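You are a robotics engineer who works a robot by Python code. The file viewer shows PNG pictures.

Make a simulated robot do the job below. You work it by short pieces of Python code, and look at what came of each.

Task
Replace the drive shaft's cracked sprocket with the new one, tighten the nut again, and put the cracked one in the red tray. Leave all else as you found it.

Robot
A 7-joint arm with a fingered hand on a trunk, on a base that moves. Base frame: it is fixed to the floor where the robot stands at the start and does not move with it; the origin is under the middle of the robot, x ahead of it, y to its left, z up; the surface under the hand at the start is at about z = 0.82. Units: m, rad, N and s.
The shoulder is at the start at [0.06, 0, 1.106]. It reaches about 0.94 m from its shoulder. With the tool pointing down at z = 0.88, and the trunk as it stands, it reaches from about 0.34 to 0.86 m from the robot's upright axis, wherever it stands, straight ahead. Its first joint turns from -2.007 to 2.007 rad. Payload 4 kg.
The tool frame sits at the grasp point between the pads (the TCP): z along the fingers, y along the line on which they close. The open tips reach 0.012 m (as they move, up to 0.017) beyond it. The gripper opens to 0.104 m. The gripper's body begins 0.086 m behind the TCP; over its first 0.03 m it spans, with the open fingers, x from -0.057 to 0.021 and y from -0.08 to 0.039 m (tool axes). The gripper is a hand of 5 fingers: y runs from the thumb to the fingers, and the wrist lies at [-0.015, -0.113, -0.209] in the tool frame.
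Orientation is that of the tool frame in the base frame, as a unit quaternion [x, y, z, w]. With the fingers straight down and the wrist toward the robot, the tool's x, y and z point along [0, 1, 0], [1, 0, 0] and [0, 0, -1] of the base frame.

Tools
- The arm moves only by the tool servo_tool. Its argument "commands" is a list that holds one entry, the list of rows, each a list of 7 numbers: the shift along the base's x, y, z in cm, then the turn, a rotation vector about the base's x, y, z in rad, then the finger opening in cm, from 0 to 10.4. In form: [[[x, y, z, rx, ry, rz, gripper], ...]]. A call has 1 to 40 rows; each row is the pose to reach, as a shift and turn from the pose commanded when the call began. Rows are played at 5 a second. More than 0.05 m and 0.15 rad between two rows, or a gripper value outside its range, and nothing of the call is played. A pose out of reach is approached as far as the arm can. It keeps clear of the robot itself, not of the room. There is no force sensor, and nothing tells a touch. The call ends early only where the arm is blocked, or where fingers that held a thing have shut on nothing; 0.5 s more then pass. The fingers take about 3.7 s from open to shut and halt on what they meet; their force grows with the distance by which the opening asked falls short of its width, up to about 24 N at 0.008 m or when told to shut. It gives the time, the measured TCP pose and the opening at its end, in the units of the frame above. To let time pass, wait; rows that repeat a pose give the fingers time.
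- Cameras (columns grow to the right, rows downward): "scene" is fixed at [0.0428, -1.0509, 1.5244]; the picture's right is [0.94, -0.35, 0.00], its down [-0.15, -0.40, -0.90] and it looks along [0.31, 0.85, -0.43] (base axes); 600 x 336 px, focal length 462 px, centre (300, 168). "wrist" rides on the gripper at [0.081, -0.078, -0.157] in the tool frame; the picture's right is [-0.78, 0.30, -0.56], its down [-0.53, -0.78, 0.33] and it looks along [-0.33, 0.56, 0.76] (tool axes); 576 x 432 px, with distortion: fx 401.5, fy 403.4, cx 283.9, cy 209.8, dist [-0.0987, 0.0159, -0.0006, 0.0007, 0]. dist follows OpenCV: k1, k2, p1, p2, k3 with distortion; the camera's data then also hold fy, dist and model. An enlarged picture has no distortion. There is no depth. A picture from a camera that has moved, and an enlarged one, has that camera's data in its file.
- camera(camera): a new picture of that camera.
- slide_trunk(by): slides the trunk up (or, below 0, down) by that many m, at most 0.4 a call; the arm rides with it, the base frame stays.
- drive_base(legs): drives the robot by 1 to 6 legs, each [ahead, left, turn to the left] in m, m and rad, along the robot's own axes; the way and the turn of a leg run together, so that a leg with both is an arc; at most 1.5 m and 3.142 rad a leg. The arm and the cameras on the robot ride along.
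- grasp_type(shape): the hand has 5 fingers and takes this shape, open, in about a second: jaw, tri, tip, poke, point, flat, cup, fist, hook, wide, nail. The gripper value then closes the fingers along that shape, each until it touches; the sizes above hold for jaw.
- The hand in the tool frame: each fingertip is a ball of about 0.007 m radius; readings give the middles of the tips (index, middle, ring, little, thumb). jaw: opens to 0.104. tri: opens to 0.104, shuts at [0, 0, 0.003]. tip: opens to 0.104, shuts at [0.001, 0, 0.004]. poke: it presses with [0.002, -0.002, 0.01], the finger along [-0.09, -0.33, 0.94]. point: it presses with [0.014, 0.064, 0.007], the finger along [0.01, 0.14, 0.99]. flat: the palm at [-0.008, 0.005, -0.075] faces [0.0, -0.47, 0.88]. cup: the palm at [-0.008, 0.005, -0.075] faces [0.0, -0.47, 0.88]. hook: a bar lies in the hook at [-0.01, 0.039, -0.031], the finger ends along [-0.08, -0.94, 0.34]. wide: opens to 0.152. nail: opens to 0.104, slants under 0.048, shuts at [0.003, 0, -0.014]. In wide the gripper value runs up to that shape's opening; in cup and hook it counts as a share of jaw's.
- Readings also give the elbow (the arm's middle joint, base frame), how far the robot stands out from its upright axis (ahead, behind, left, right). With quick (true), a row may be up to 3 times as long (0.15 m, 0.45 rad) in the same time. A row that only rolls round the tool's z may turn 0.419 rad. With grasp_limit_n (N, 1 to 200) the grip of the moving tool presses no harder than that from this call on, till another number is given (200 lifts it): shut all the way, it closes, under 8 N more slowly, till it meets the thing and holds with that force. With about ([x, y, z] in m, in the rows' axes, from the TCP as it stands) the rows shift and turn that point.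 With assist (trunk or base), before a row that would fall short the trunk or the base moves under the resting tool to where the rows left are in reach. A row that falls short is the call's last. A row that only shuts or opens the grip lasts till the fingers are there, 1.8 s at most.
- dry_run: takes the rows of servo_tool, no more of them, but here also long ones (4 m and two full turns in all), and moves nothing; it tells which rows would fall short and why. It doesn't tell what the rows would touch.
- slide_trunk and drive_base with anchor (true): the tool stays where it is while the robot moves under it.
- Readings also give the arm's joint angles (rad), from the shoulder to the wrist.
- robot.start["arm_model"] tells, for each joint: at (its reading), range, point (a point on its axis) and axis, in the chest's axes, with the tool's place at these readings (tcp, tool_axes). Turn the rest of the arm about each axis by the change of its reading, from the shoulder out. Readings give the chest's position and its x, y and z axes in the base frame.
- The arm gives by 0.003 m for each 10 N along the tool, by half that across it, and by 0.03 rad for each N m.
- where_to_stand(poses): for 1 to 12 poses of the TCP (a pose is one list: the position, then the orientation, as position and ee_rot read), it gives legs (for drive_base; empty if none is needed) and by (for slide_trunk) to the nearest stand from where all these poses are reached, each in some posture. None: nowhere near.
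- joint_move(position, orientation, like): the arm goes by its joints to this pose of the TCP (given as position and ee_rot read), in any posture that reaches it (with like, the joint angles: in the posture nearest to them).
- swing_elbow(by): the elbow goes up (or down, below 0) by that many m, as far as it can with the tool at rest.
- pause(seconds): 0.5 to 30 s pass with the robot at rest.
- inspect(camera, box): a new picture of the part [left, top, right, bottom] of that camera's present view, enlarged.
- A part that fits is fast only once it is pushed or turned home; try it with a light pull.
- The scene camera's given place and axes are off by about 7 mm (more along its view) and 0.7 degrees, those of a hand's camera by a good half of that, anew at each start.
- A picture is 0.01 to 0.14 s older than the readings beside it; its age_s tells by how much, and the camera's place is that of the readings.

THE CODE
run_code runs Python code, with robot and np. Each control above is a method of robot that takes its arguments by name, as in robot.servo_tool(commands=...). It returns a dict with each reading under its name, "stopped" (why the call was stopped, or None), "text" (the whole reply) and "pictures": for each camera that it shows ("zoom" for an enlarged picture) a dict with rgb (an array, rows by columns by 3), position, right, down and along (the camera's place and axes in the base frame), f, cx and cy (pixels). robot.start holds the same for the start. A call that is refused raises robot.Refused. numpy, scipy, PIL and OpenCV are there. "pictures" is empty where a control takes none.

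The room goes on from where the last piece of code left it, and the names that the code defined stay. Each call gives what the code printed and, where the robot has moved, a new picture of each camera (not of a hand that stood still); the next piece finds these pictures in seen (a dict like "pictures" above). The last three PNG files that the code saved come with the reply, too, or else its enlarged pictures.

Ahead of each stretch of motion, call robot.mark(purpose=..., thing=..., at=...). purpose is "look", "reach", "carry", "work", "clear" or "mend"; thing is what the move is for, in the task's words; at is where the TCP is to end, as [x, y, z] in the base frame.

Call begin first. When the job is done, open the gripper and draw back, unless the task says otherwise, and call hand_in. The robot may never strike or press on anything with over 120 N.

Request:
begin()

```text
The code runs in /workdir/runs/start0.
t: 0.0
position: [0.442, 0.1882, 1.1999]
ee_rot: [0.707, 0.707, -0.001, 0.0]
width: 0.1035
shape: jaw
fingertips: [[0.0058, 0.0579, 0.003], [-0.0108, 0.0602, 0.0041], [-0.0286, 0.0593, -0.0006], [-0.0435, 0.0573, -0.0189], [0.0009, -0.0596, 0.0023]]
joint angles: [-0.524, -0.082, 0.045, 1.784, -0.415, 0.918, 0.737]
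elbow: [0.0345, -0.0139, 1.4553]
trunk travel left (down, up): [-0.686, 0.304]
robot x, y, heading: [-0.0014, 0.0023, -0.003]
stands out: [0.518, 0.276, 0.276, 0.276]
chest position: [0.0014, 0.0008, 1.1059]
chest axes: [[1.0, 0.0, -0.0006], [0.0, 1.0, -0.001], [0.0006, 0.001, 1.0]]
at 0 s; pictures: scene, wrist
```

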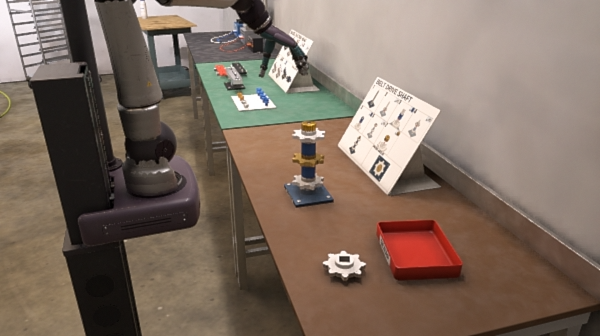

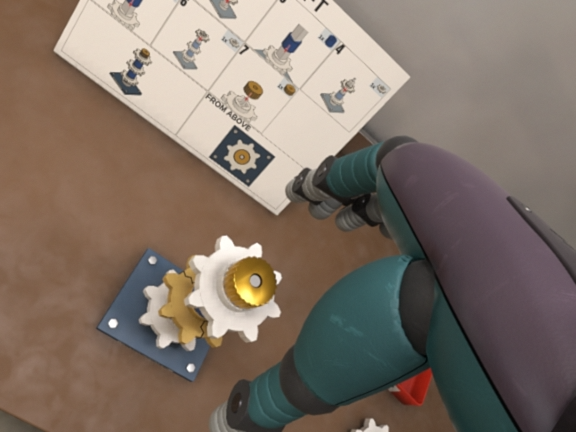

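```python
from PIL import Image
print(robot.start.keys())
print(robot.start['arm_model'])
for k,v in robot.start['pictures'].items():
    print(k,{a:b for a,b in v.items() if a!='rgb'})
Z={}
for n,b in [('shaft',[260,110,360,215]),('board',[330,70,450,200]),('new',[305,205,475,300])]:
    r=robot.inspect(camera='scene',box=b)
    Z[n]=r['pictures']['zoom']; print(Z[n]['rgb'].shape,{a:b for a,b in Z[n].items() if a!='rgb'})
    Image.fromarray(Z[n]['rgb']).save(n+'.png')
```

```text
dict_keys(['stopped', 'text', 't', 'position', 'ee_rot', 'width', 'shape', 'fingertips', 'joint angles', 'elbow', 'trunk travel left (down, up)', 'robot x, y, heading', 'stands out', 'chest position', 'chest axes', 'pictures', 'arm_model'])
{'at': [-0.52342, -0.08151, 0.04555, 1.78355, -0.41609, 0.91804, 0.73635], 'range': [[-1.95477, 1.95477], [-0.31416, 2.70526], [-2.56563, 2.56563], [0.03491, 2.6529], [-2.86234, 2.86234], [-2.00713, 2.00713], [-3.00197, 3.00197]], 'point': [[0.0594, -0.001, -0.0999], [0.0593, -0.0011, 0.0001], [0.0519, -0.0054, 0.1048], [0.0345, -0.0156, 0.349], [0.1281, 0.0441, 0.3344], [0.3269, 0.1711, 0.3035], [0.3691, 0.1712, 0.2476]], 'axis': [[0.0006, 0.001, -1.0], [-0.4998, 0.8661, 0.0005], [-0.0711, -0.0417, 0.9966], [-0.5385, 0.8426, -0.0032], [0.8357, 0.5336, -0.1299], [-0.5361, 0.7413, -0.4037], [0.6022, 0.0008, -0.7983]], 'slides': [False, False, False, False, False, False, False], 'tcp': [0.4405, 0.1863, 0.0943], 'tool_axes': [[0.0, 1.0, 0.001], [1.0, 0.0, 0.0005], [0.0005, 0.001, -1.0]]}
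scene {'position': array([ 0.0428, -1.0509,  1.5244]), 'right': array([ 0.9385, -0.3454,  0.    ]), 'down': array([-0.1476, -0.401 , -0.9041]), 'along': array([ 0.3123,  0.8485, -0.4273]), 'f': 461.6, 'cx': 300.0, 'cy': 168.0, 'age_s': 0.039}
wrist {'position': array([0.3635, 0.2698, 1.3553]), 'right': array([ 0.2955, -0.7755,  0.5579]), 'down': array([-0.777 , -0.5348, -0.3318]), 'along': array([ 0.5557, -0.3354, -0.7607]), 'f': 401.5, 'cx': 283.9, 'cy': 209.8, 'fy': 403.4, 'dist': array([-0.0987,  0.0159, -0.0006,  0.0007,  0.    ]), 'model': 'radial', 'age_s': 0.018}
(336, 600, 3) {'position': array([ 0.0428, -1.0509,  1.5244]), 'right': array([ 0.9385, -0.3454,  0.    ]), 'down': array([-0.1476, -0.401 , -0.9041]), 'along': array([ 0.3123,  0.8485, -0.4273]), 'f': 1477.0, 'cx': 268.0, 'cy': 185.6, 'age_s': 0.039}
(336, 600, 3) {'position': array([ 0.0428, -1.0509,  1.5244]), 'right': array([ 0.9385, -0.3454,  0.    ]), 'down': array([-0.1476, -0.401 , -0.9041]), 'along': array([ 0.3123,  0.8485, -0.4273]), 'f': 1193.0, 'cx': 67.4, 'cy': 253.3, 'age_s': 0.039}
(336, 600, 3) {'position': array([ 0.0428, -1.0509,  1.5244]), 'right': array([ 0.9385, -0.3454,  0.    ]), 'down': array([-0.1476, -0.401 , -0.9041]), 'along': array([ 0.3123,  0.8485, -0.4273]), 'f': 1629.1, 'cx': -17.6, 'cy': -130.2, 'age_s': 0.039}
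at 0 s; pictures: shaft.png, board.png, new.png
```

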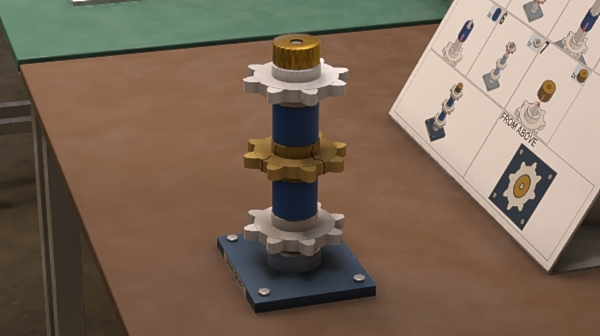

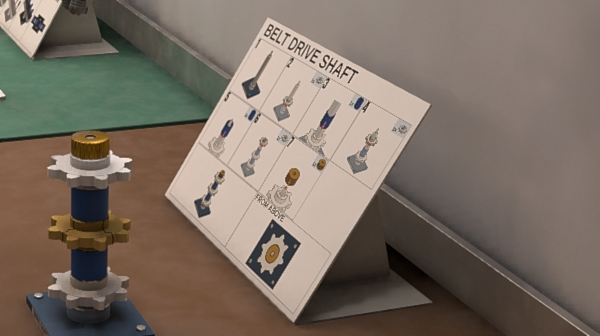

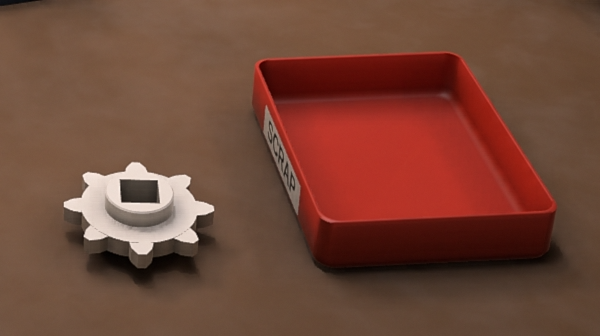

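```python
def zoom(cam,b,n,scale=2):
    r=robot.inspect(camera=cam,box=b)
    Z[n]=r['pictures']['zoom']; print(n,Z[n]['rgb'].shape,{a:b for a,b in Z[n].items() if a in('f','cx','cy')})
    im=Image.fromarray(Z[n]['rgb']); im.resize((im.width*scale,im.height*scale),Image.LANCZOS).save(n+'.png')
    return Z[n]
zoom('scene',[260,112,360,168],'s_top')
zoom('scene',[260,155,360,211],'s_bot')
zoom('scene',[295,238,395,294],'s_new')
```

```text
s_top (336, 600, 3) {'f': 2769.5, 'cx': 240.0, 'cy': 336.0}
s_bot (336, 600, 3) {'f': 2769.5, 'cx': 240.0, 'cy': 78.0}
s_new (336, 600, 3) {'f': 2769.5, 'cx': 30.0, 'cy': -420.0}
at 0 s; pictures: s_top.png, s_bot.png, s_new.png
```

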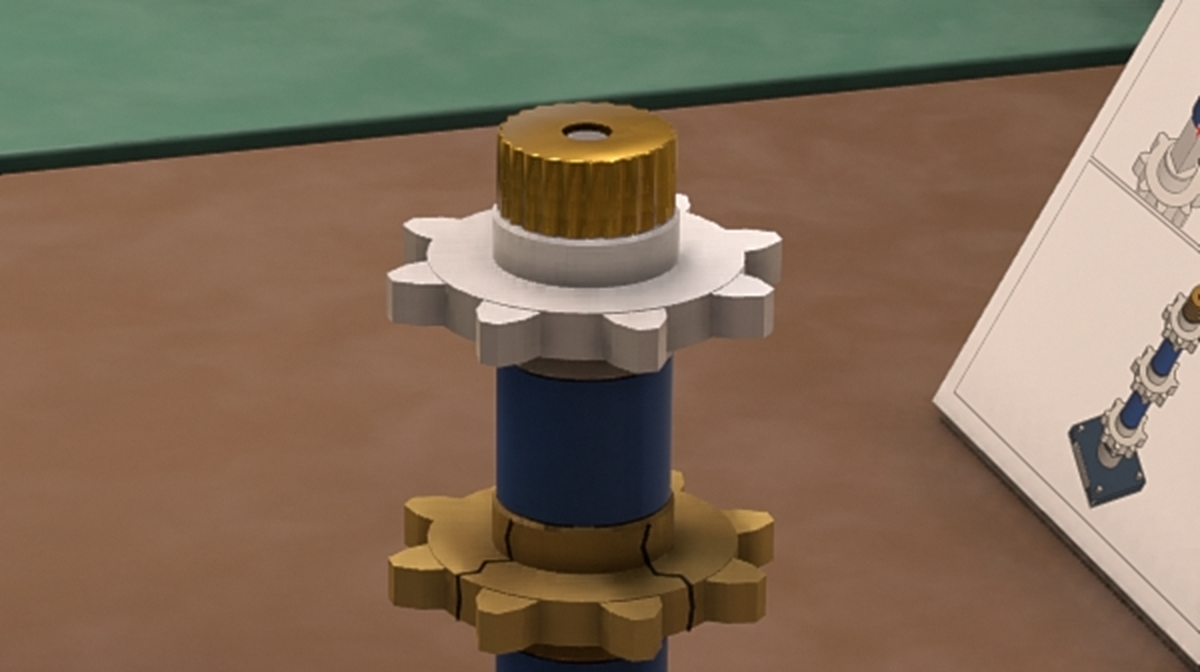

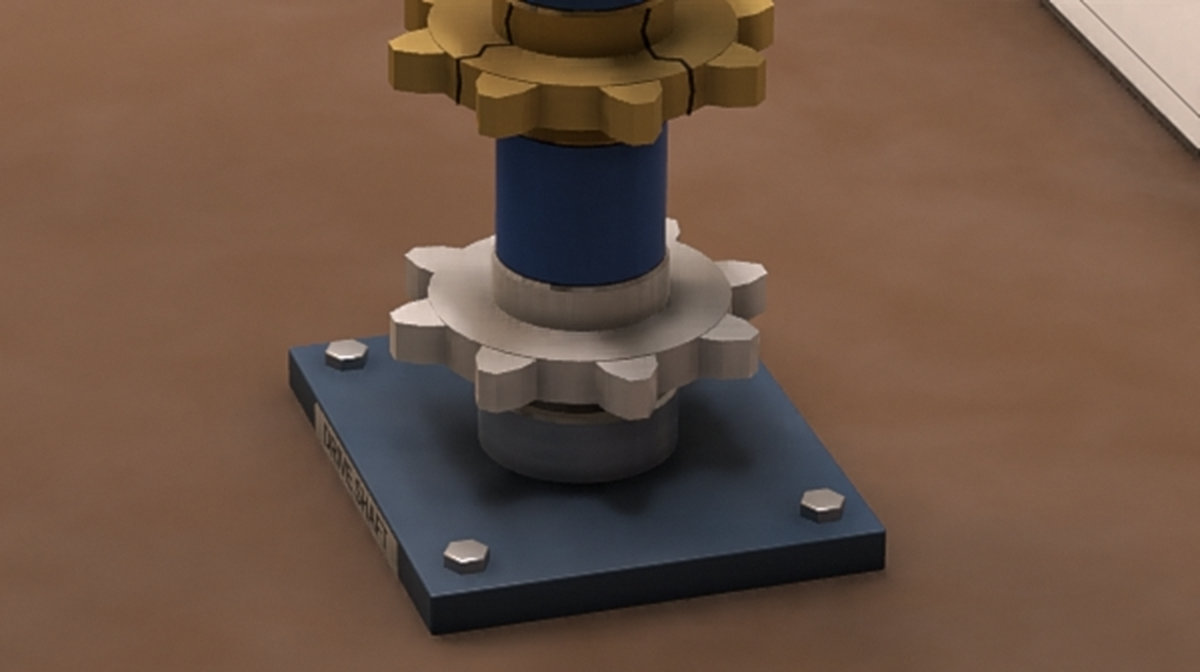

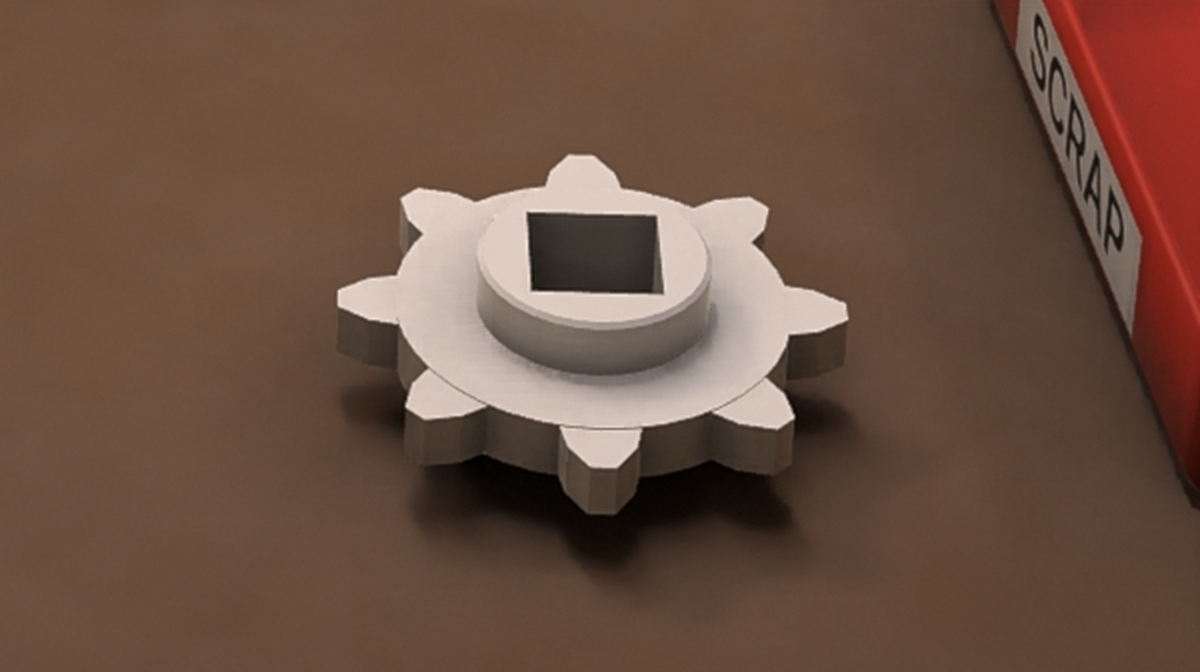

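```python
zoom('wrist',[90,225,310,390],'w_shaft')
zoom('wrist',[60,0,260,150],'w_b1')
zoom('wrist',[190,0,430,190],'w_b2')
```

```text
w_shaft (435, 576, 3) {'f': 1007.0, 'cx': 509.3, 'cy': -37.0}
w_b1 (435, 576, 3) {'f': 1079.2, 'cx': 639.8, 'cy': 595.4}
w_b2 (435, 576, 3) {'f': 885.2, 'cx': 227.5, 'cy': 478.6}
at 0 s; pictures: w_shaft.png, w_b1.png, w_b2.png
```

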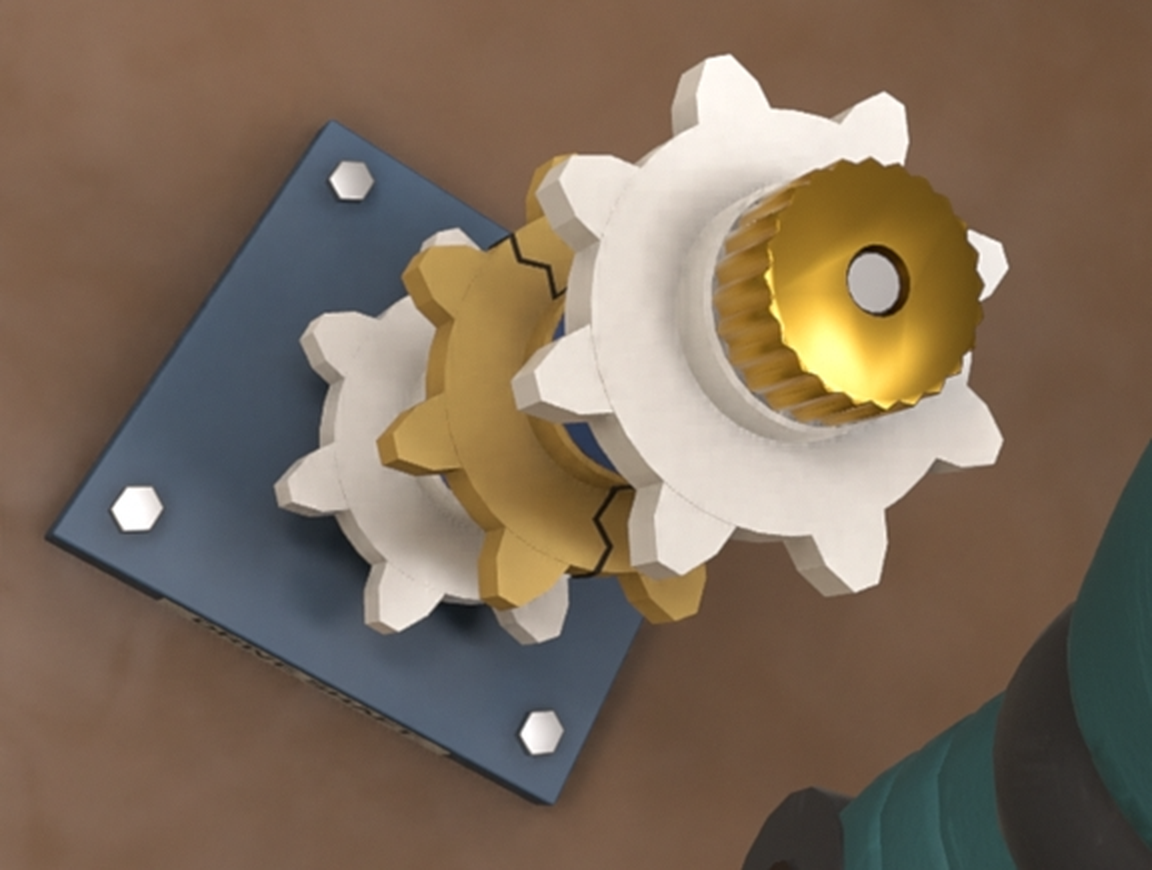

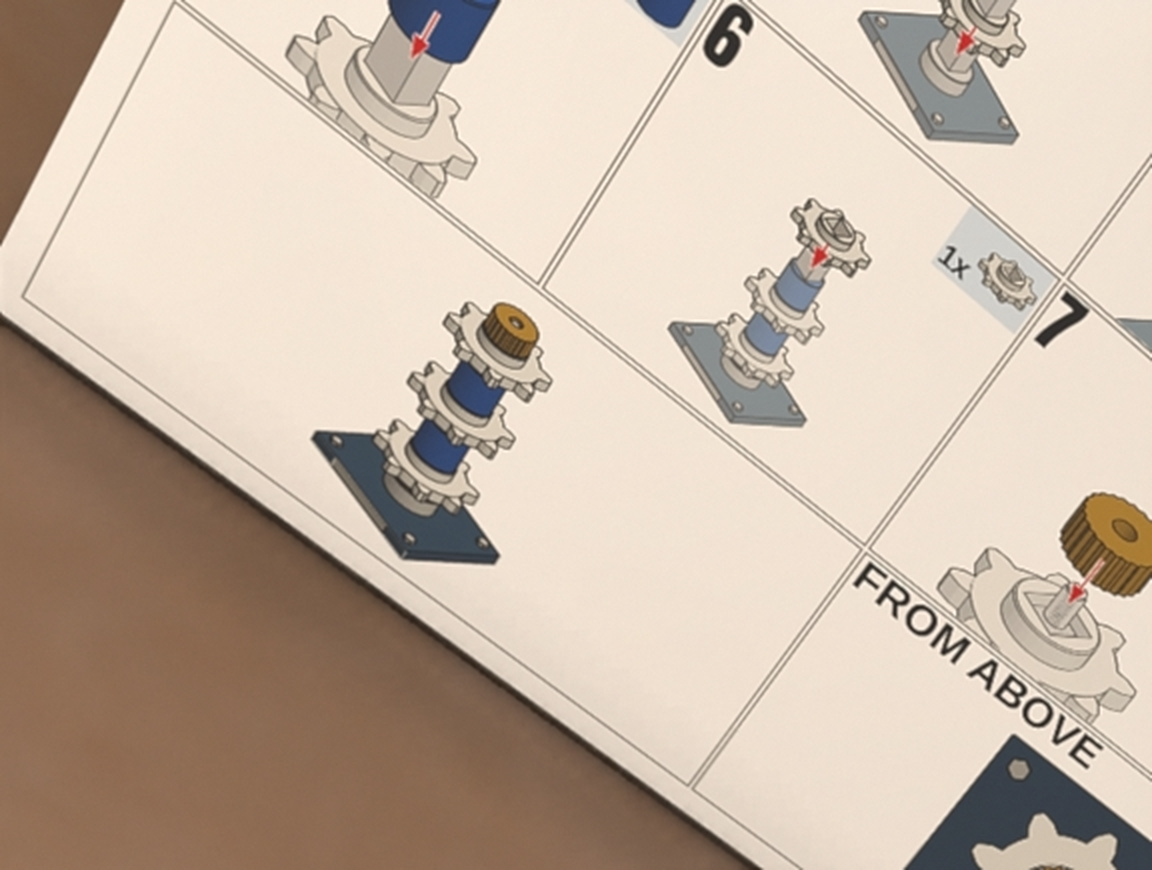

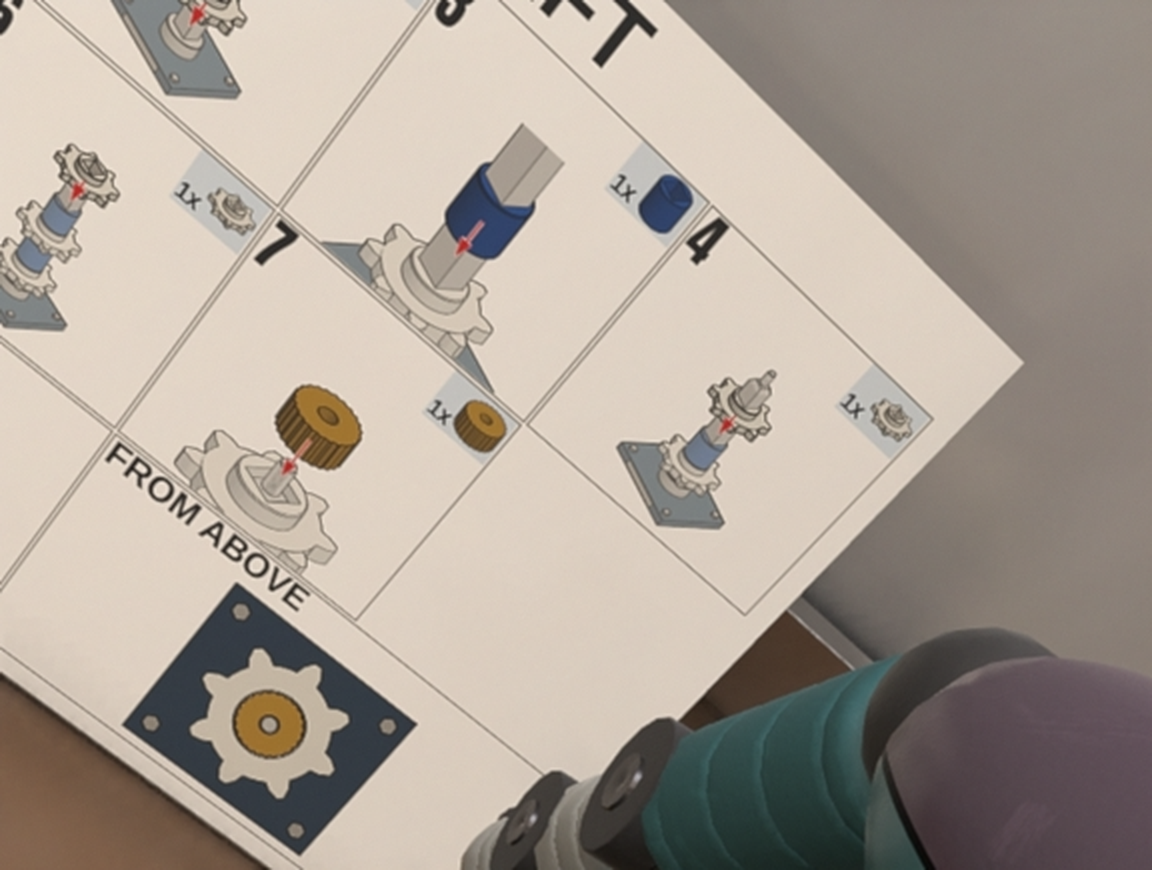

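```python
import cv2
from scipy.spatial.transform import Rotation as Rot
from scipy.optimize import least_squares
np.set_printoptions(precision=4,suppress=True)
def ray(P,u,v,s=2):
    u=(u+0.5)/s; v=(v+0.5)/s
    d=np.array(P['along'])+np.array(P['right'])*(u-P['cx'])/P['f']+np.array(P['down'])*(v-P['cy'])/P.get('fy',P['f'])
    return np.array(P['position']),d/np.linalg.norm(d)
def tri(*rays):
    A=np.zeros((3,3));b=np.zeros(3)
    for o,d in rays:
        M=np.eye(3)-np.outer(d,d);A+=M;b+=M@o
    p=np.linalg.solve(A,b)
    return p,[np.linalg.norm(np.cross(p-o,d)) for o,d in rays]
def onz(r,z):
    o,d=r; return o+d*(z-o[2])/d[2]
print('nut',tri(ray(Z['s_top'],587,131),ray(Z['w_shaft'],877,281)))
for a,b in [((346,350),(136,508)),((466,551),(541,732)),((289,349),(47,537)),((432,598),(553,803))]:
    print(tri(ray(Z['s_bot'],*a),ray(Z['w_shaft'],*b)))
print({k:v for k,v in Z['w_shaft'].items() if k!='rgb'})
for z in (0.845,0.85):
  for p in [(527,212),(657,215),(664,294),(531,291)]:
    print(onz(ray(Z['s_new'],*p),z))
print(onz(ray(Z['s_bot'],434,635),0.82),onz(ray(Z['s_bot'],885,568),0.82),onz(ray(Z['s_bot'],290,384),0.82))
```

```text
nut (array([0.5043, 0.1403, 1.0637]), [np.float64(0.0052460336618443265), np.float64(0.005246033661844595)])
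(array([0.4609, 0.199 , 0.8433]), [np.float64(0.003713038712828501), np.float64(0.0037130387128283763)])
(array([0.4541, 0.086 , 0.8427]), [np.float64(0.003427659008363437), np.float64(0.003427659008363438)])
(array([0.4486, 0.2123, 0.8393]), [np.float64(0.004256478281061184), np.float64(0.0042564782810613445)])
(array([0.4411, 0.0742, 0.8382]), [np.float64(0.003179773106681229), np.float64(0.003179773106681235)])
{'position': array([0.3635, 0.2698, 1.3553]), 'right': array([ 0.2955, -0.7755,  0.5579]), 'down': array([-0.777 , -0.5348, -0.3318]), 'along': array([ 0.5557, -0.3354, -0.7607]), 'f': 1007.0, 'cx': 509.3, 'cy': -37.0, 'age_s': 0.018}
[ 0.455  -0.2081  0.845 ]
[ 0.4795 -0.2183  0.845 ]
[ 0.4693 -0.2426  0.845 ]
[ 0.4447 -0.2325  0.845 ]
[ 0.452  -0.2143  0.85  ]
[ 0.4763 -0.2244  0.85  ]
[ 0.4662 -0.2486  0.85  ]
[ 0.4418 -0.2385  0.85  ]
[0.4494 0.0869 0.82  ] [0.5697 0.0789 0.82  ] [0.4584 0.2284 0.82  ]
at 0 s; pictures: none, as the robot has not moved
```

```python
R0=Rot.from_matrix(np.array([[0,1,0],[1,0,0],[0,0,-1.]]).T)
def ori(yaw,tilt=0):
    # tilt about tool y; positive: tool +x rises
    return Rot.from_euler('z',yaw,degrees=True)*R0*Rot.from_euler('y',tilt,degrees=True)
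print(ori(0,30).as_matrix())
p0=np.array(robot.start['position'])
tgt=np.array([0.504,0.14,1.056])
d=(tgt-p0)*100
for sgn in (-1,1):
    rows=[[*d,0,0,0,7]]+[[*d,0,0,sgn*np.radians(a),7] for a in range(15,181,15)]
    r=robot.dry_run(commands=[rows]); print(r['text'])
zoom('scene',[225,0,345,90],'hand')
```

```text
[[ 0.     1.     0.   ]
 [ 0.866  0.     0.5  ]
 [ 0.5    0.    -0.866]]
would fall short: row 13 (row 13: joint 6, 7 at its end (1 is at the shoulder); short by 0.001 m and 0.14 rad; another posture of the arm reaches the last pose; with assist the robot looks for a place from which the rows are in reach)
fingertips at the last pose, as now bent (base frame): [[0.445, 0.133, 1.053], [0.444, 0.15, 1.052], [0.444, 0.167, 1.056], [0.446, 0.182, 1.075], [0.562, 0.139, 1.054]]
every row is in reach
fingertips at the last pose, as now bent (base frame): [[0.445, 0.133, 1.053], [0.444, 0.15, 1.052], [0.444, 0.167, 1.056], [0.446, 0.182, 1.075], [0.562, 0.139, 1.054]]
hand (336, 600, 3) {'f': 1723.2, 'cx': 356.0, 'cy': 627.2}
at 0 s; pictures: scene, wrist, hand.png
```

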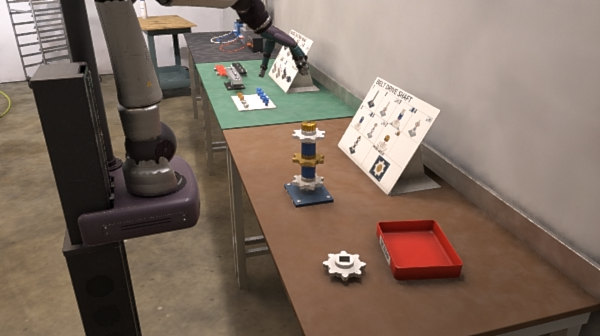

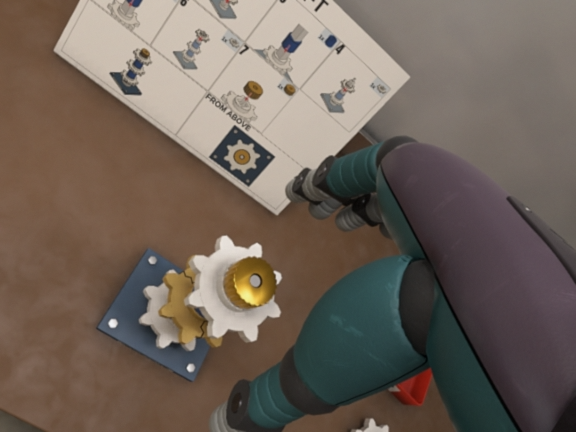

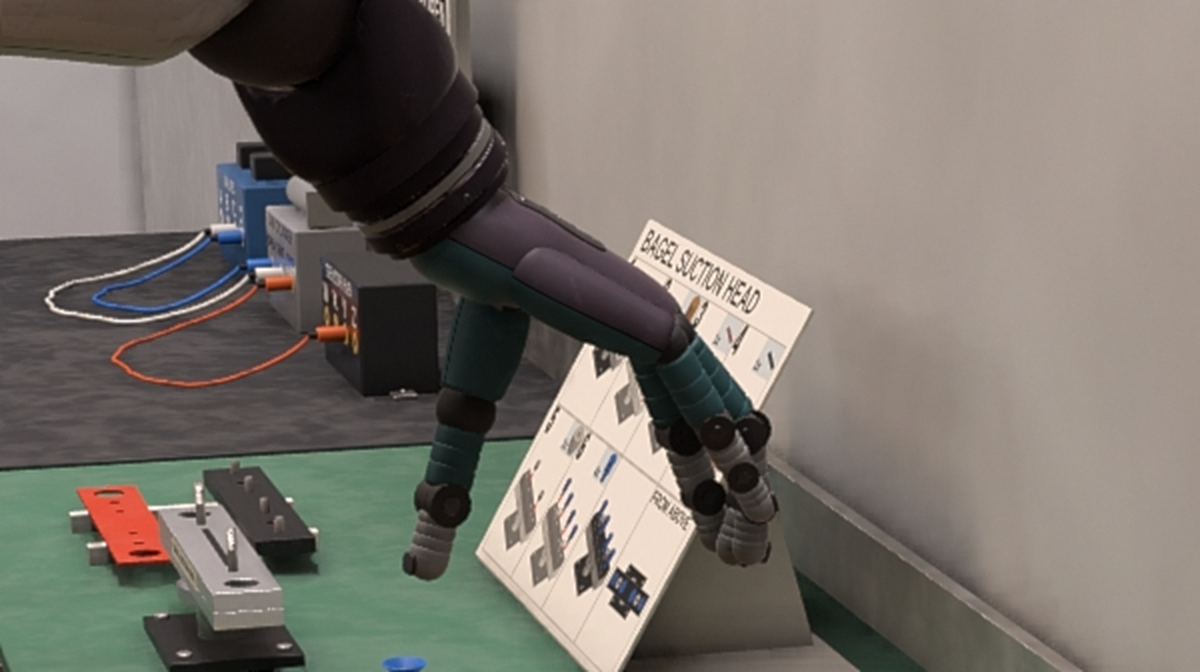

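```python
cmdP=p0.copy(); cmdR=ori(0); cmdG=10.4
LOG=[]
def build(wps,step=0.03,astep=0.14):
    rows=[];P,R,G=cmdP,cmdR,cmdG
    for w in wps:
        p=np.array(w[0],float); r=w[1] if w[1] is not None else R; g=w[2] if w[2] is not None else G
        st=w[3] if len(w)>3 else step
        rv=(r*R.inv()).as_rotvec()
        n=max(1,int(np.ceil(max(np.linalg.norm(p-P)/st,np.linalg.norm(rv)/astep)-1e-9)))
        for i in range(1,n+1):
            t=i/n
            rows.append((P+(p-P)*t,Rot.from_rotvec(rv*t)*R,G+(g-G)*t))
        P,R,G=p,r,g
    return rows
def torows(poses):
    return [[*((p-cmdP)*100),*(r*cmdR.inv()).as_rotvec(),float(g)] for p,r,g in poses]
def play(poses,verbose=True,**kw):
    global cmdP,cmdR,cmdG,last
    for i in range(0,len(poses),40):
        ch=poses[i:i+40]
        last=robot.servo_tool(commands=[[[float(x) for x in r] for r in torows(ch)]],**kw)
        cmdP,cmdR,cmdG=ch[-1]
        LOG.append((cmdP.copy(),cmdR,{k:v for k,v in last.items() if k!='pictures'}))
        if last['stopped']:
            print('STOPPED',last['text']);return last
    if verbose: rep()
    return last
def rep():
    e=np.array(last['position'])-cmdP; er=(Rot.from_quat(last['ee_rot'])*cmdR.inv()).as_rotvec()
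    print('t',last['t'],'pos',last['position'],'err mm',(e*1000).round(1),'rot err deg',np.degrees(er).round(2),'w',last['width'])
    print(' tips',last['fingertips']);print(' q',last['joint angles'],'trunk',last['trunk travel left (down, up)'])
def go(wps,step=0.03,astep=0.14,**kw): return play(build(wps,step,astep),**kw)
def dry(wps):
    r=robot.dry_run(commands=[[[float(x) for x in r] for r in torows(build(wps,0.2,0.4))]]);print(r['text'])
def proj(P,X):
    X=np.atleast_2d(X)-P['position']
    x=X@P['right']/(X@P['along']); y=X@P['down']/(X@P['along'])
    if 'dist' in P:
        k1,k2,p1,p2,k3=P['dist'];r2=x*x+y*y;f=1+k1*r2+k2*r2**2
        x,y=x*f+2*p1*x*y+p2*(r2+2*x*x),y*f+p1*(r2+2*y*y)+2*p2*x*y
    return np.stack([P['cx']+P['f']*x,P['cy']+P.get('fy',P['f'])*y],1)
def zat(cam,X,w,n,scale=2):
    P=last['pictures'][cam] if cam in last['pictures'] else robot.camera(camera=cam)['pictures'][cam]
    u,v=proj(P,X)[0]; H,W=P['rgb'].shape[:2]; h=w*H/W
    l=min(max(u-w/2,0),W-w); t=min(max(v-h/2,0),H-h)
    r=robot.inspect(camera=cam,box=[int(round(l)),int(round(t)),int(round(l+w)),int(round(t+h))])
    Z[n]=dict(r['pictures']['zoom']); Z[n].update(cam=cam,cmdP=cmdP.copy(),cmdR=cmdR,tcp=np.array(last['position']),rot=Rot.from_quat(last['ee_rot']))
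    im=Image.fromarray(Z[n]['rgb']); im.resize((im.width*scale,im.height*scale),Image.LANCZOS).save(n+'.png')
    return Z[n]
for n in ('w_shaft','w_b1','w_b2'): Z[n]=dict(Z[n]); Z[n].update(cam='wrist',cmdP=cmdP.copy(),cmdR=cmdR,tcp=p0,rot=Rot.from_quat(robot.start['ee_rot']))
for n in ('s_top','s_bot','s_new'): Z[n]=dict(Z[n]); Z[n].update(cam='scene')
robot.mark(purpose='reach',thing='nut',at=[0.504,0.14,1.057])
r=robot.grasp_type(shape='tri'); print(r['text'])
go([([0.48,0.16,1.15],ori(-75),9)])
zat('wrist',[0.504,0.14,0.98],300,'w1')
```

```text
t: 0.9
position: [0.4423, 0.1885, 1.2004]
ee_rot: [0.707, 0.707, -0.002, -0.001]
width: 0.1022
shape: tri
fingertips: [[0.0092, 0.0577, 0.0031], [-0.0093, 0.0592, 0.0041], [-0.0254, -0.0078, -0.0508], [-0.0377, -0.0092, -0.0553], [0.0009, -0.0596, 0.0023]]
joint angles: [-0.524, -0.08, 0.045, 1.78, -0.417, 0.92, 0.737]
elbow: [0.0369, -0.015, 1.4557]
trunk travel left (down, up): [-0.686, 0.304]
robot x, y, heading: [-0.0014, 0.0023, -0.003]
stands out: [0.518, 0.276, 0.276, 0.276]
chest position: [0.0013, 0.0008, 1.1059]
chest axes: [[1.0, 0.0, -0.0006], [0.0, 1.0, -0.001], [0.0006, 0.001, 1.0]]
t 4.3 pos [0.4785, 0.1592, 1.1483] err mm [-1.5 -0.8 -1.7] rot err deg [ 0.    0.   -0.05] w 0.0899
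 tips [[0.0083, 0.0525, 0.0038], [-0.0091, 0.0514, 0.0046], [-0.0254, -0.0066, -0.0562], [-0.0366, -0.0087, -0.0621], [0.0004, -0.0533, 0.0027]]
 q [-0.581, 0.337, 0.042, 1.454, -0.613, 1.604, 1.991] trunk [-0.686, 0.304]
at 4 s; pictures: scene, wrist, w1.png
```

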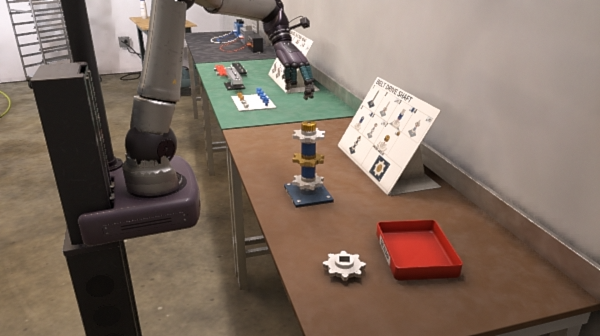

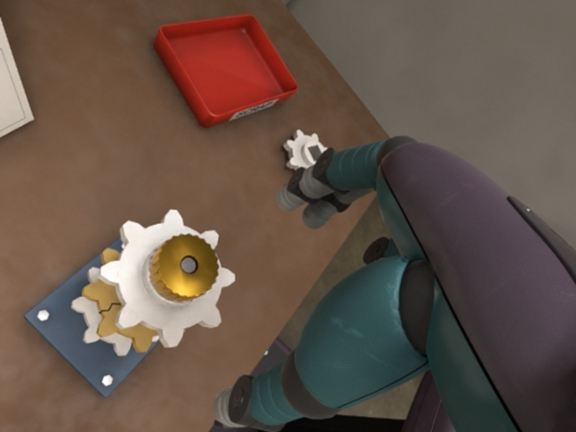

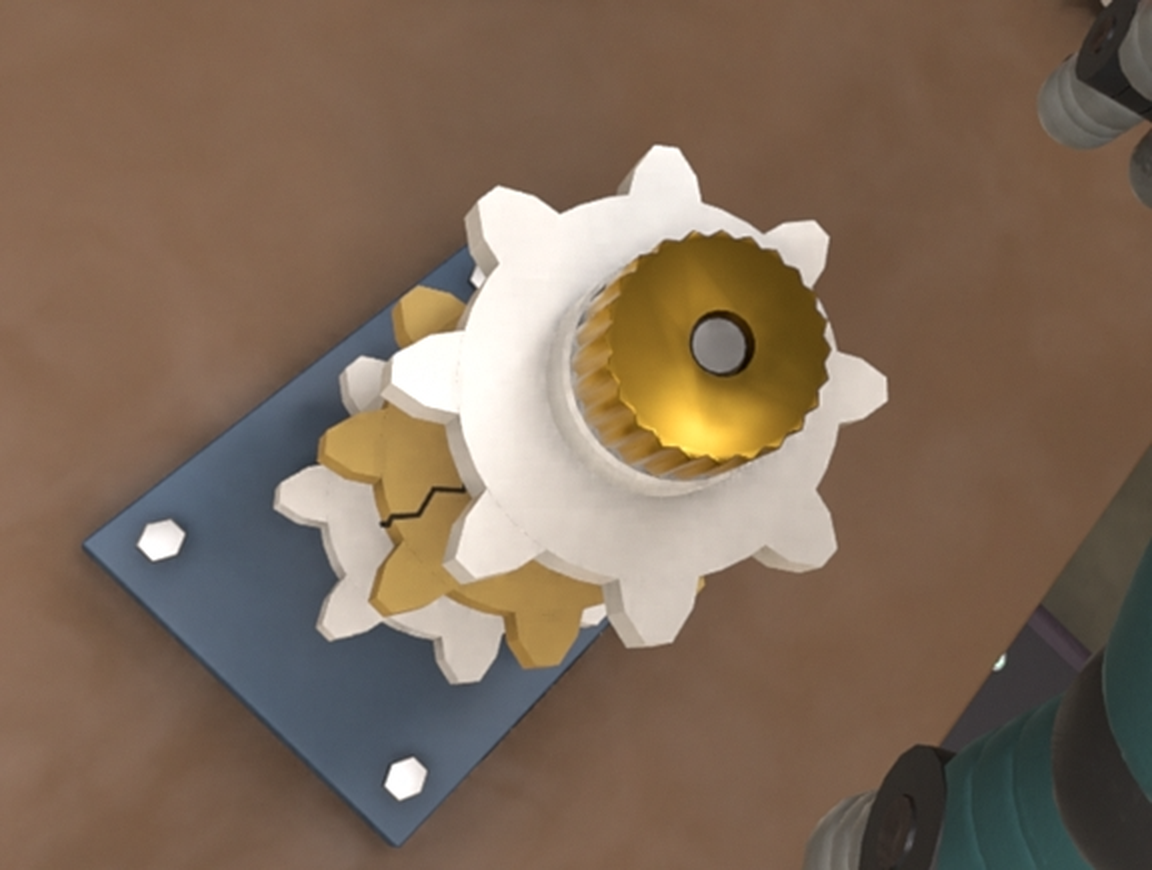

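```python
zat('wrist',[0.60,-0.24,0.84],240,'w1t')
dry([([0.50,0.143,1.105],ori(-140),7.5)])
go([([0.50,0.143,1.105],ori(-140),7.5)])
zat('wrist',[0.504,0.14,0.98],330,'w2')
zat('scene',[0.504,0.14,1.09],100,'s2')
```

```text
every row is in reach
fingertips at the last pose, as now bent (base frame): [[0.465, 0.102, 1.101], [0.454, 0.116, 1.101], [0.489, 0.166, 1.161], [0.482, 0.176, 1.167], [0.54, 0.176, 1.102]]
t 6.7 pos [0.4992, 0.1425, 1.1053] err mm [-0.8 -0.5  0.3] rot err deg [-0.36  0.04 -0.16] w 0.0774
 tips [[0.0091, 0.0451, 0.004], [-0.0091, 0.0447, 0.0039], [-0.0246, -0.0074, -0.0557], [-0.036, -0.0079, -0.0608], [0.0005, -0.0446, 0.0023]]
 q [-0.496, 0.675, -0.148, 1.087, -0.127, 1.995, 2.782] trunk [-0.686, 0.304]
at 7 s; pictures: scene, wrist, w1t.png, w2.png, s2.png
```

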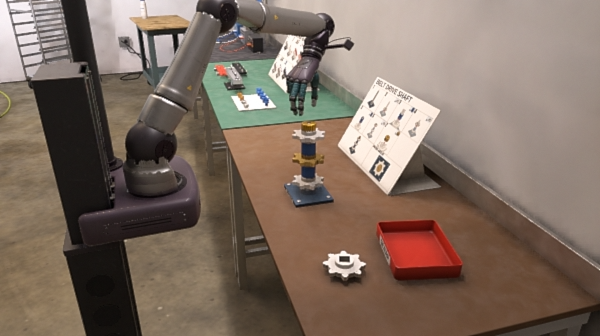

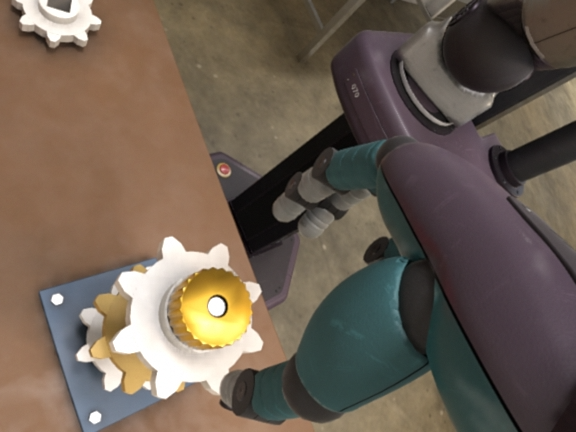

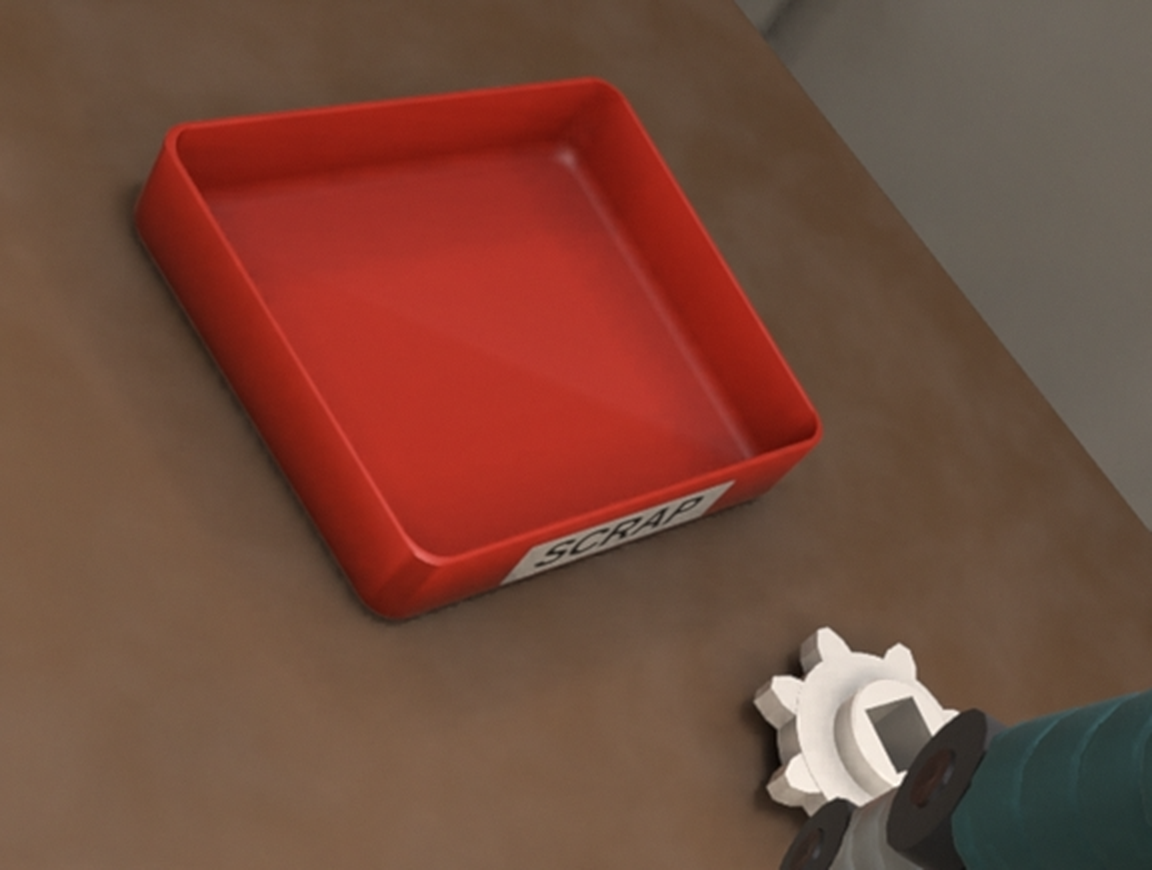

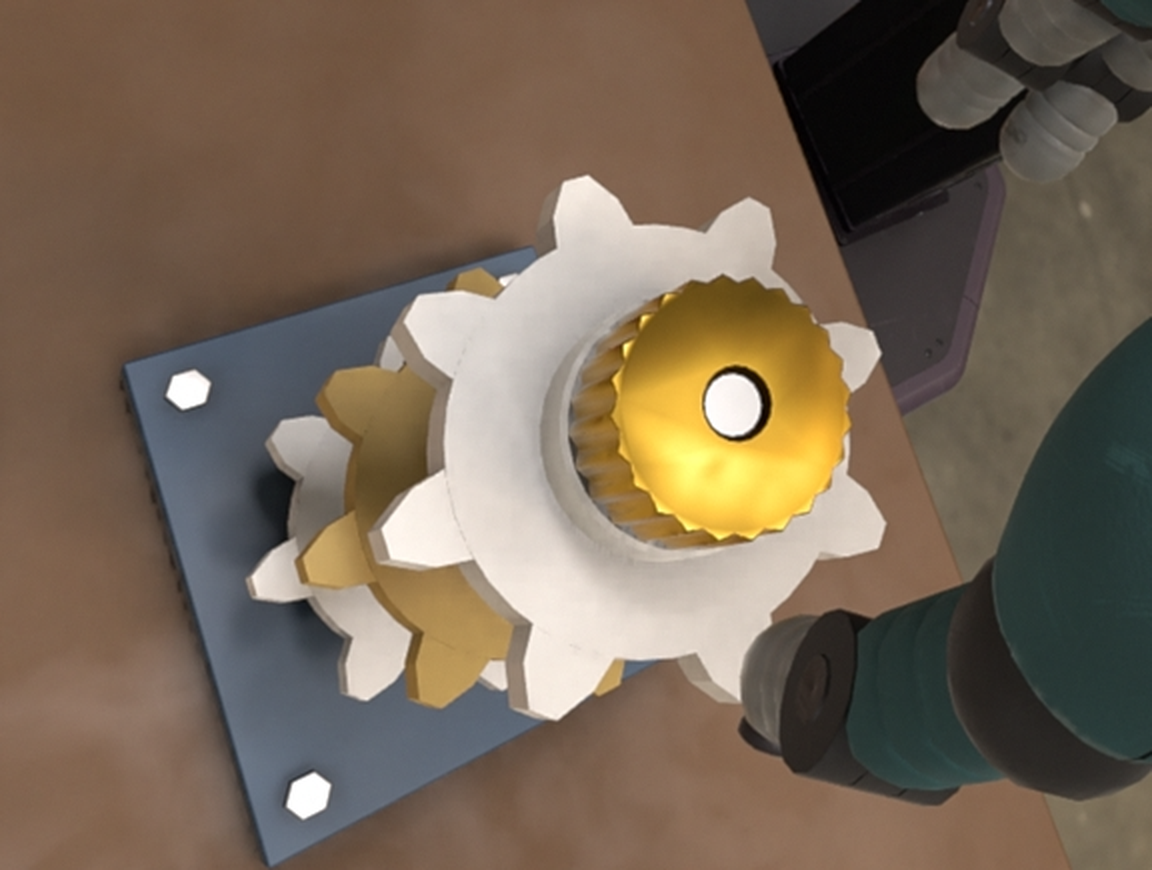

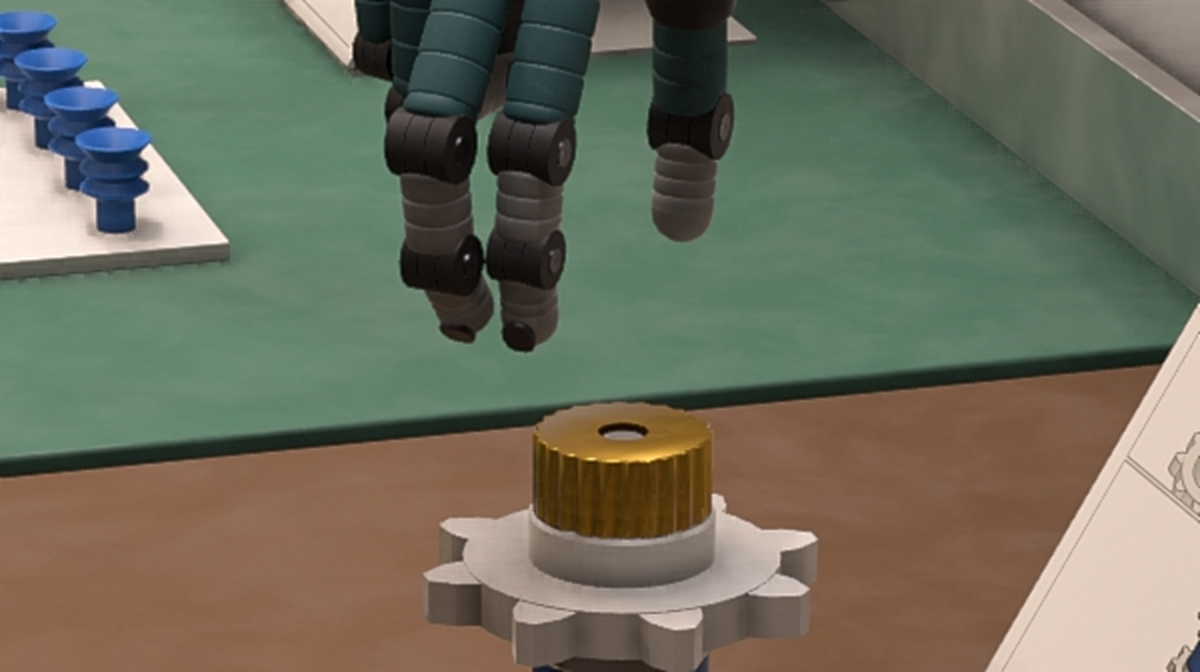

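```python
zat('wrist',[0.455,-0.235,0.85],120,'w2n')
OBS=[]
def add(n,kind,pts):
    for p in pts: OBS.append((n,kind,p))
add('w_shaft','nut',[(877,280)]);add('w1','nut',[(722,343)]);add('w2','nut',[(737,403)]);add('s_top','nut',[(587,131)])
add('w_shaft','t3',[(718,57),(894,99),(1005,255),(1000,452),(866,590),(668,569),(533,387),(561,168)])
add('w1','t3',[(668,147),(822,229),(887,386),(821,563),(655,644),(463,573),(391,375),(488,195)])
add('w2','t3',[(574,179),(759,202),(877,342),(882,535),(541,715),(386,546),(412,309)])
add('s_top','t3',[(410,221),(388,276),(487,320),(652,328),(770,291),(778,235)])
add('w_shaft','t2',[(421,260),(393,449),(508,604),(686,619)]);add('w1','t2',[(322,451),(378,607),(545,666)]);add('w2','t2',[(328,384),(304,570),(430,704)])
add('s_top','t2',[(388,561),(489,611),(648,620),(762,578),(770,516),(411,501)])
add('w_shaft','t1',[(311,324),(283,493),(388,629),(541,640)]);add('w1','t1',[(277,498),(324,633),(465,682)]);add('w2','t1',[(273,432),(252,587),(355,696)])
add('s_bot','t1',[(391,318),(487,371),(642,379),(755,336),(763,268),(411,252)])
add('w_shaft','pl',[(331,121),(47,537),(553,803)]);add('w1','pl',[(82,545),(397,846)]);add('w2','pl',[(125,366),(270,866),(532,247)]);add('s_bot','pl',[(289,349),(432,598),(885,532)])
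add('w_shaft','bo',[(136,508),(541,732),(351,180)]);add('w1','bo',[(161,539),(405,778)]);add('w2','bo',[(188,389),(308,795)]);add('s_bot','bo',[(346,350),(466,551),(822,500)])
add('s_bot','tb',[(434,635),(885,568),(290,384)])
add('w1t','nb',[(867,709),(911,696),(897,772)]);add('s_new','nb',[(527,212),(657,215),(664,294),(531,291)])
def ring(c,z,r,a,n): 
    t=np.radians(a)+np.arange(n)*2*np.pi/n
    return np.stack([c[0]+r*np.cos(t),c[1]+r*np.sin(t),np.full(n,z)],1)
par=dict(cx=.504,cy=.14,zn=1.0637,z3=1.031,z2=.954,z1=.877,rt=.049,a=-4,zp=.838,rp=.095,ap=-4,zb=.843,rb=.078,zt=.826,nx=.458,ny=-.232,nz=.852,nr=.0186,na=-22.5)
for c in 'ws':
    for k in range(6): par[c+str(k)]=0.
def model(p):
    c=(p['cx'],p['cy'])
    return dict(nut=np.array([[*c,p['zn']]]),t3=ring(c,p['z3'],p['rt'],p['a'],8),t2=ring(c,p['z2'],p['rt'],p['a'],8),t1=ring(c,p['z1'],p['rt'],p['a'],8),
      pl=ring(c,p['zp'],p['rp'],p['ap']+45,4),tb=ring(c,p['zt'],p['rp'],p['ap']+45,4),bo=ring(c,p['zb'],p['rb'],p['ap']+45,4),nb=ring((p['nx'],p['ny']),p['nz'],p['nr'],p['na']+45,4))
def cam(n,p=None):
    p=p or par; P=Z[n]; c=P['cam'][0]
    M=np.stack([P['right'],P['down'],P['along']],1); M=Rot.from_matrix(M).as_matrix()
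    e=np.array([p[c+str(k)] for k in range(6)])
    e=e+np.array([p.get(n+'_'+str(k),0.) for k in range(6)])
    M2=M@Rot.from_rotvec(e[3:]).as_matrix()
    return dict(position=P['position']+M@e[:3],right=M2[:,0],down=M2[:,1],along=M2[:,2],f=P['f'],cx=P['cx'],cy=P['cy'])
def pj(n,X,p=None): return proj(cam(n,p),X)*2-0.5
def bundle(views):
    global par
    for n in views:
        for k in range(6): par.setdefault(n+'_'+str(k),0.)
    keys=list(par)
    def res(x):
        p=dict(zip(keys,x));m=model(p);out=[];cache={}
        for n,kind,uv in OBS:
            if (n,kind) not in cache: cache[n,kind]=pj(n,m[kind],p)
            q=cache[n,kind]-uv; out+=list(q[np.argmin((q**2).sum(1))]/1.5)
        out+=[p['w%d'%k]/(0.003 if k<3 else 0.005) for k in range(6)]+[p['s%d'%k]/(0.007 if k<3 else 0.01) for k in range(6)]
        for n in views: out+=[p[n+'_%d'%k]/(0.0003 if k<3 else 0.001) for k in range(6)]
        return np.array(out)
    s=least_squares(res,[par[k] for k in keys],x_scale=[1 if k in('a','ap','na') else .001 for k in keys])
    par=dict(zip(keys,s.x)); sd=np.sqrt(np.diag(np.linalg.pinv(s.jac.T@s.jac)))
    print('rms px',np.sqrt(np.mean(s.fun[:2*len(OBS)]**2))*1.5)
    print(', '.join('%s %.4f±%.4f'%(k,par[k],e) for k,e in zip(keys,sd)))
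    return s
print([np.degrees(np.arctan2(*(onz(ray(Z['w1'],*p),1.031)[:2]-[.504,.14])[::-1])).round(1) for p in [(668,147),(822,229),(887,386),(821,563),(655,644),(463,573),(391,375),(488,195)]])
s=bundle(['w_shaft','w1','w2'])
```

```text
[np.float64(-43.3), np.float64(-91.6), np.float64(-140.5), np.float64(168.3), np.float64(125.8), np.float64(85.4), np.float64(45.4), np.float64(2.5)]
rms px 8.35081465988101
cx 0.5046±0.0003, cy 0.1368±0.0003, zn 1.0522±0.0031, z3 1.0193±0.0031, z2 0.9411±0.0033, z1 0.8624±0.0035, rt 0.0504±0.0002, a -3.2458±0.2061, zp 0.8185±0.0036, rp 0.0909±0.0004, ap -2.6476±0.2083, zb 0.8233±0.0036, rb 0.0732±0.0003, zt 0.8070±0.0036, nx 0.4556±0.0014, ny -0.2413±0.0017, nz 0.8412±0.0035, nr 0.0185±0.0002, na -24.4767±0.5692, w0 0.0017±0.0017, w1 -0.0031±0.0011, w2 0.0102±0.0022, w3 -0.0066±0.0020, w4 -0.0087±0.0015, w5 0.0007±0.0027, s0 0.0040±0.0044, s1 -0.0233±0.0039, s2 -0.0178±0.0054, s3 -0.0286±0.0021, s4 -0.0055±0.0031, s5 -0.0027±0.0017, w_shaft_0 0.0007±0.0003, w_shaft_1 -0.0000±0.0003, w_shaft_2 0.0001±0.0003, w_shaft_3 -0.0062±0.0008, w_shaft_4 0.0001±0.0008, w_shaft_5 0.0007±0.0008, w1_0 -0.0008±0.0002, w1_1 0.0010±0.0002, w1_2 -0.0003±0.0003, w1_3 0.0051±0.0008, w1_4 0.0062±0.0008, w1_5 -0.0005±0.0008, w2_0 0.0003±0.0003, w2_1 -0.0006±0.0003, w2_2 0.0003±0.0003, w2_3 -0.0019±0.0008, w2_4 -0.0056±0.0008, w2_5 0.0006±0.0008
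at 7 s; pictures: w2n.png
```

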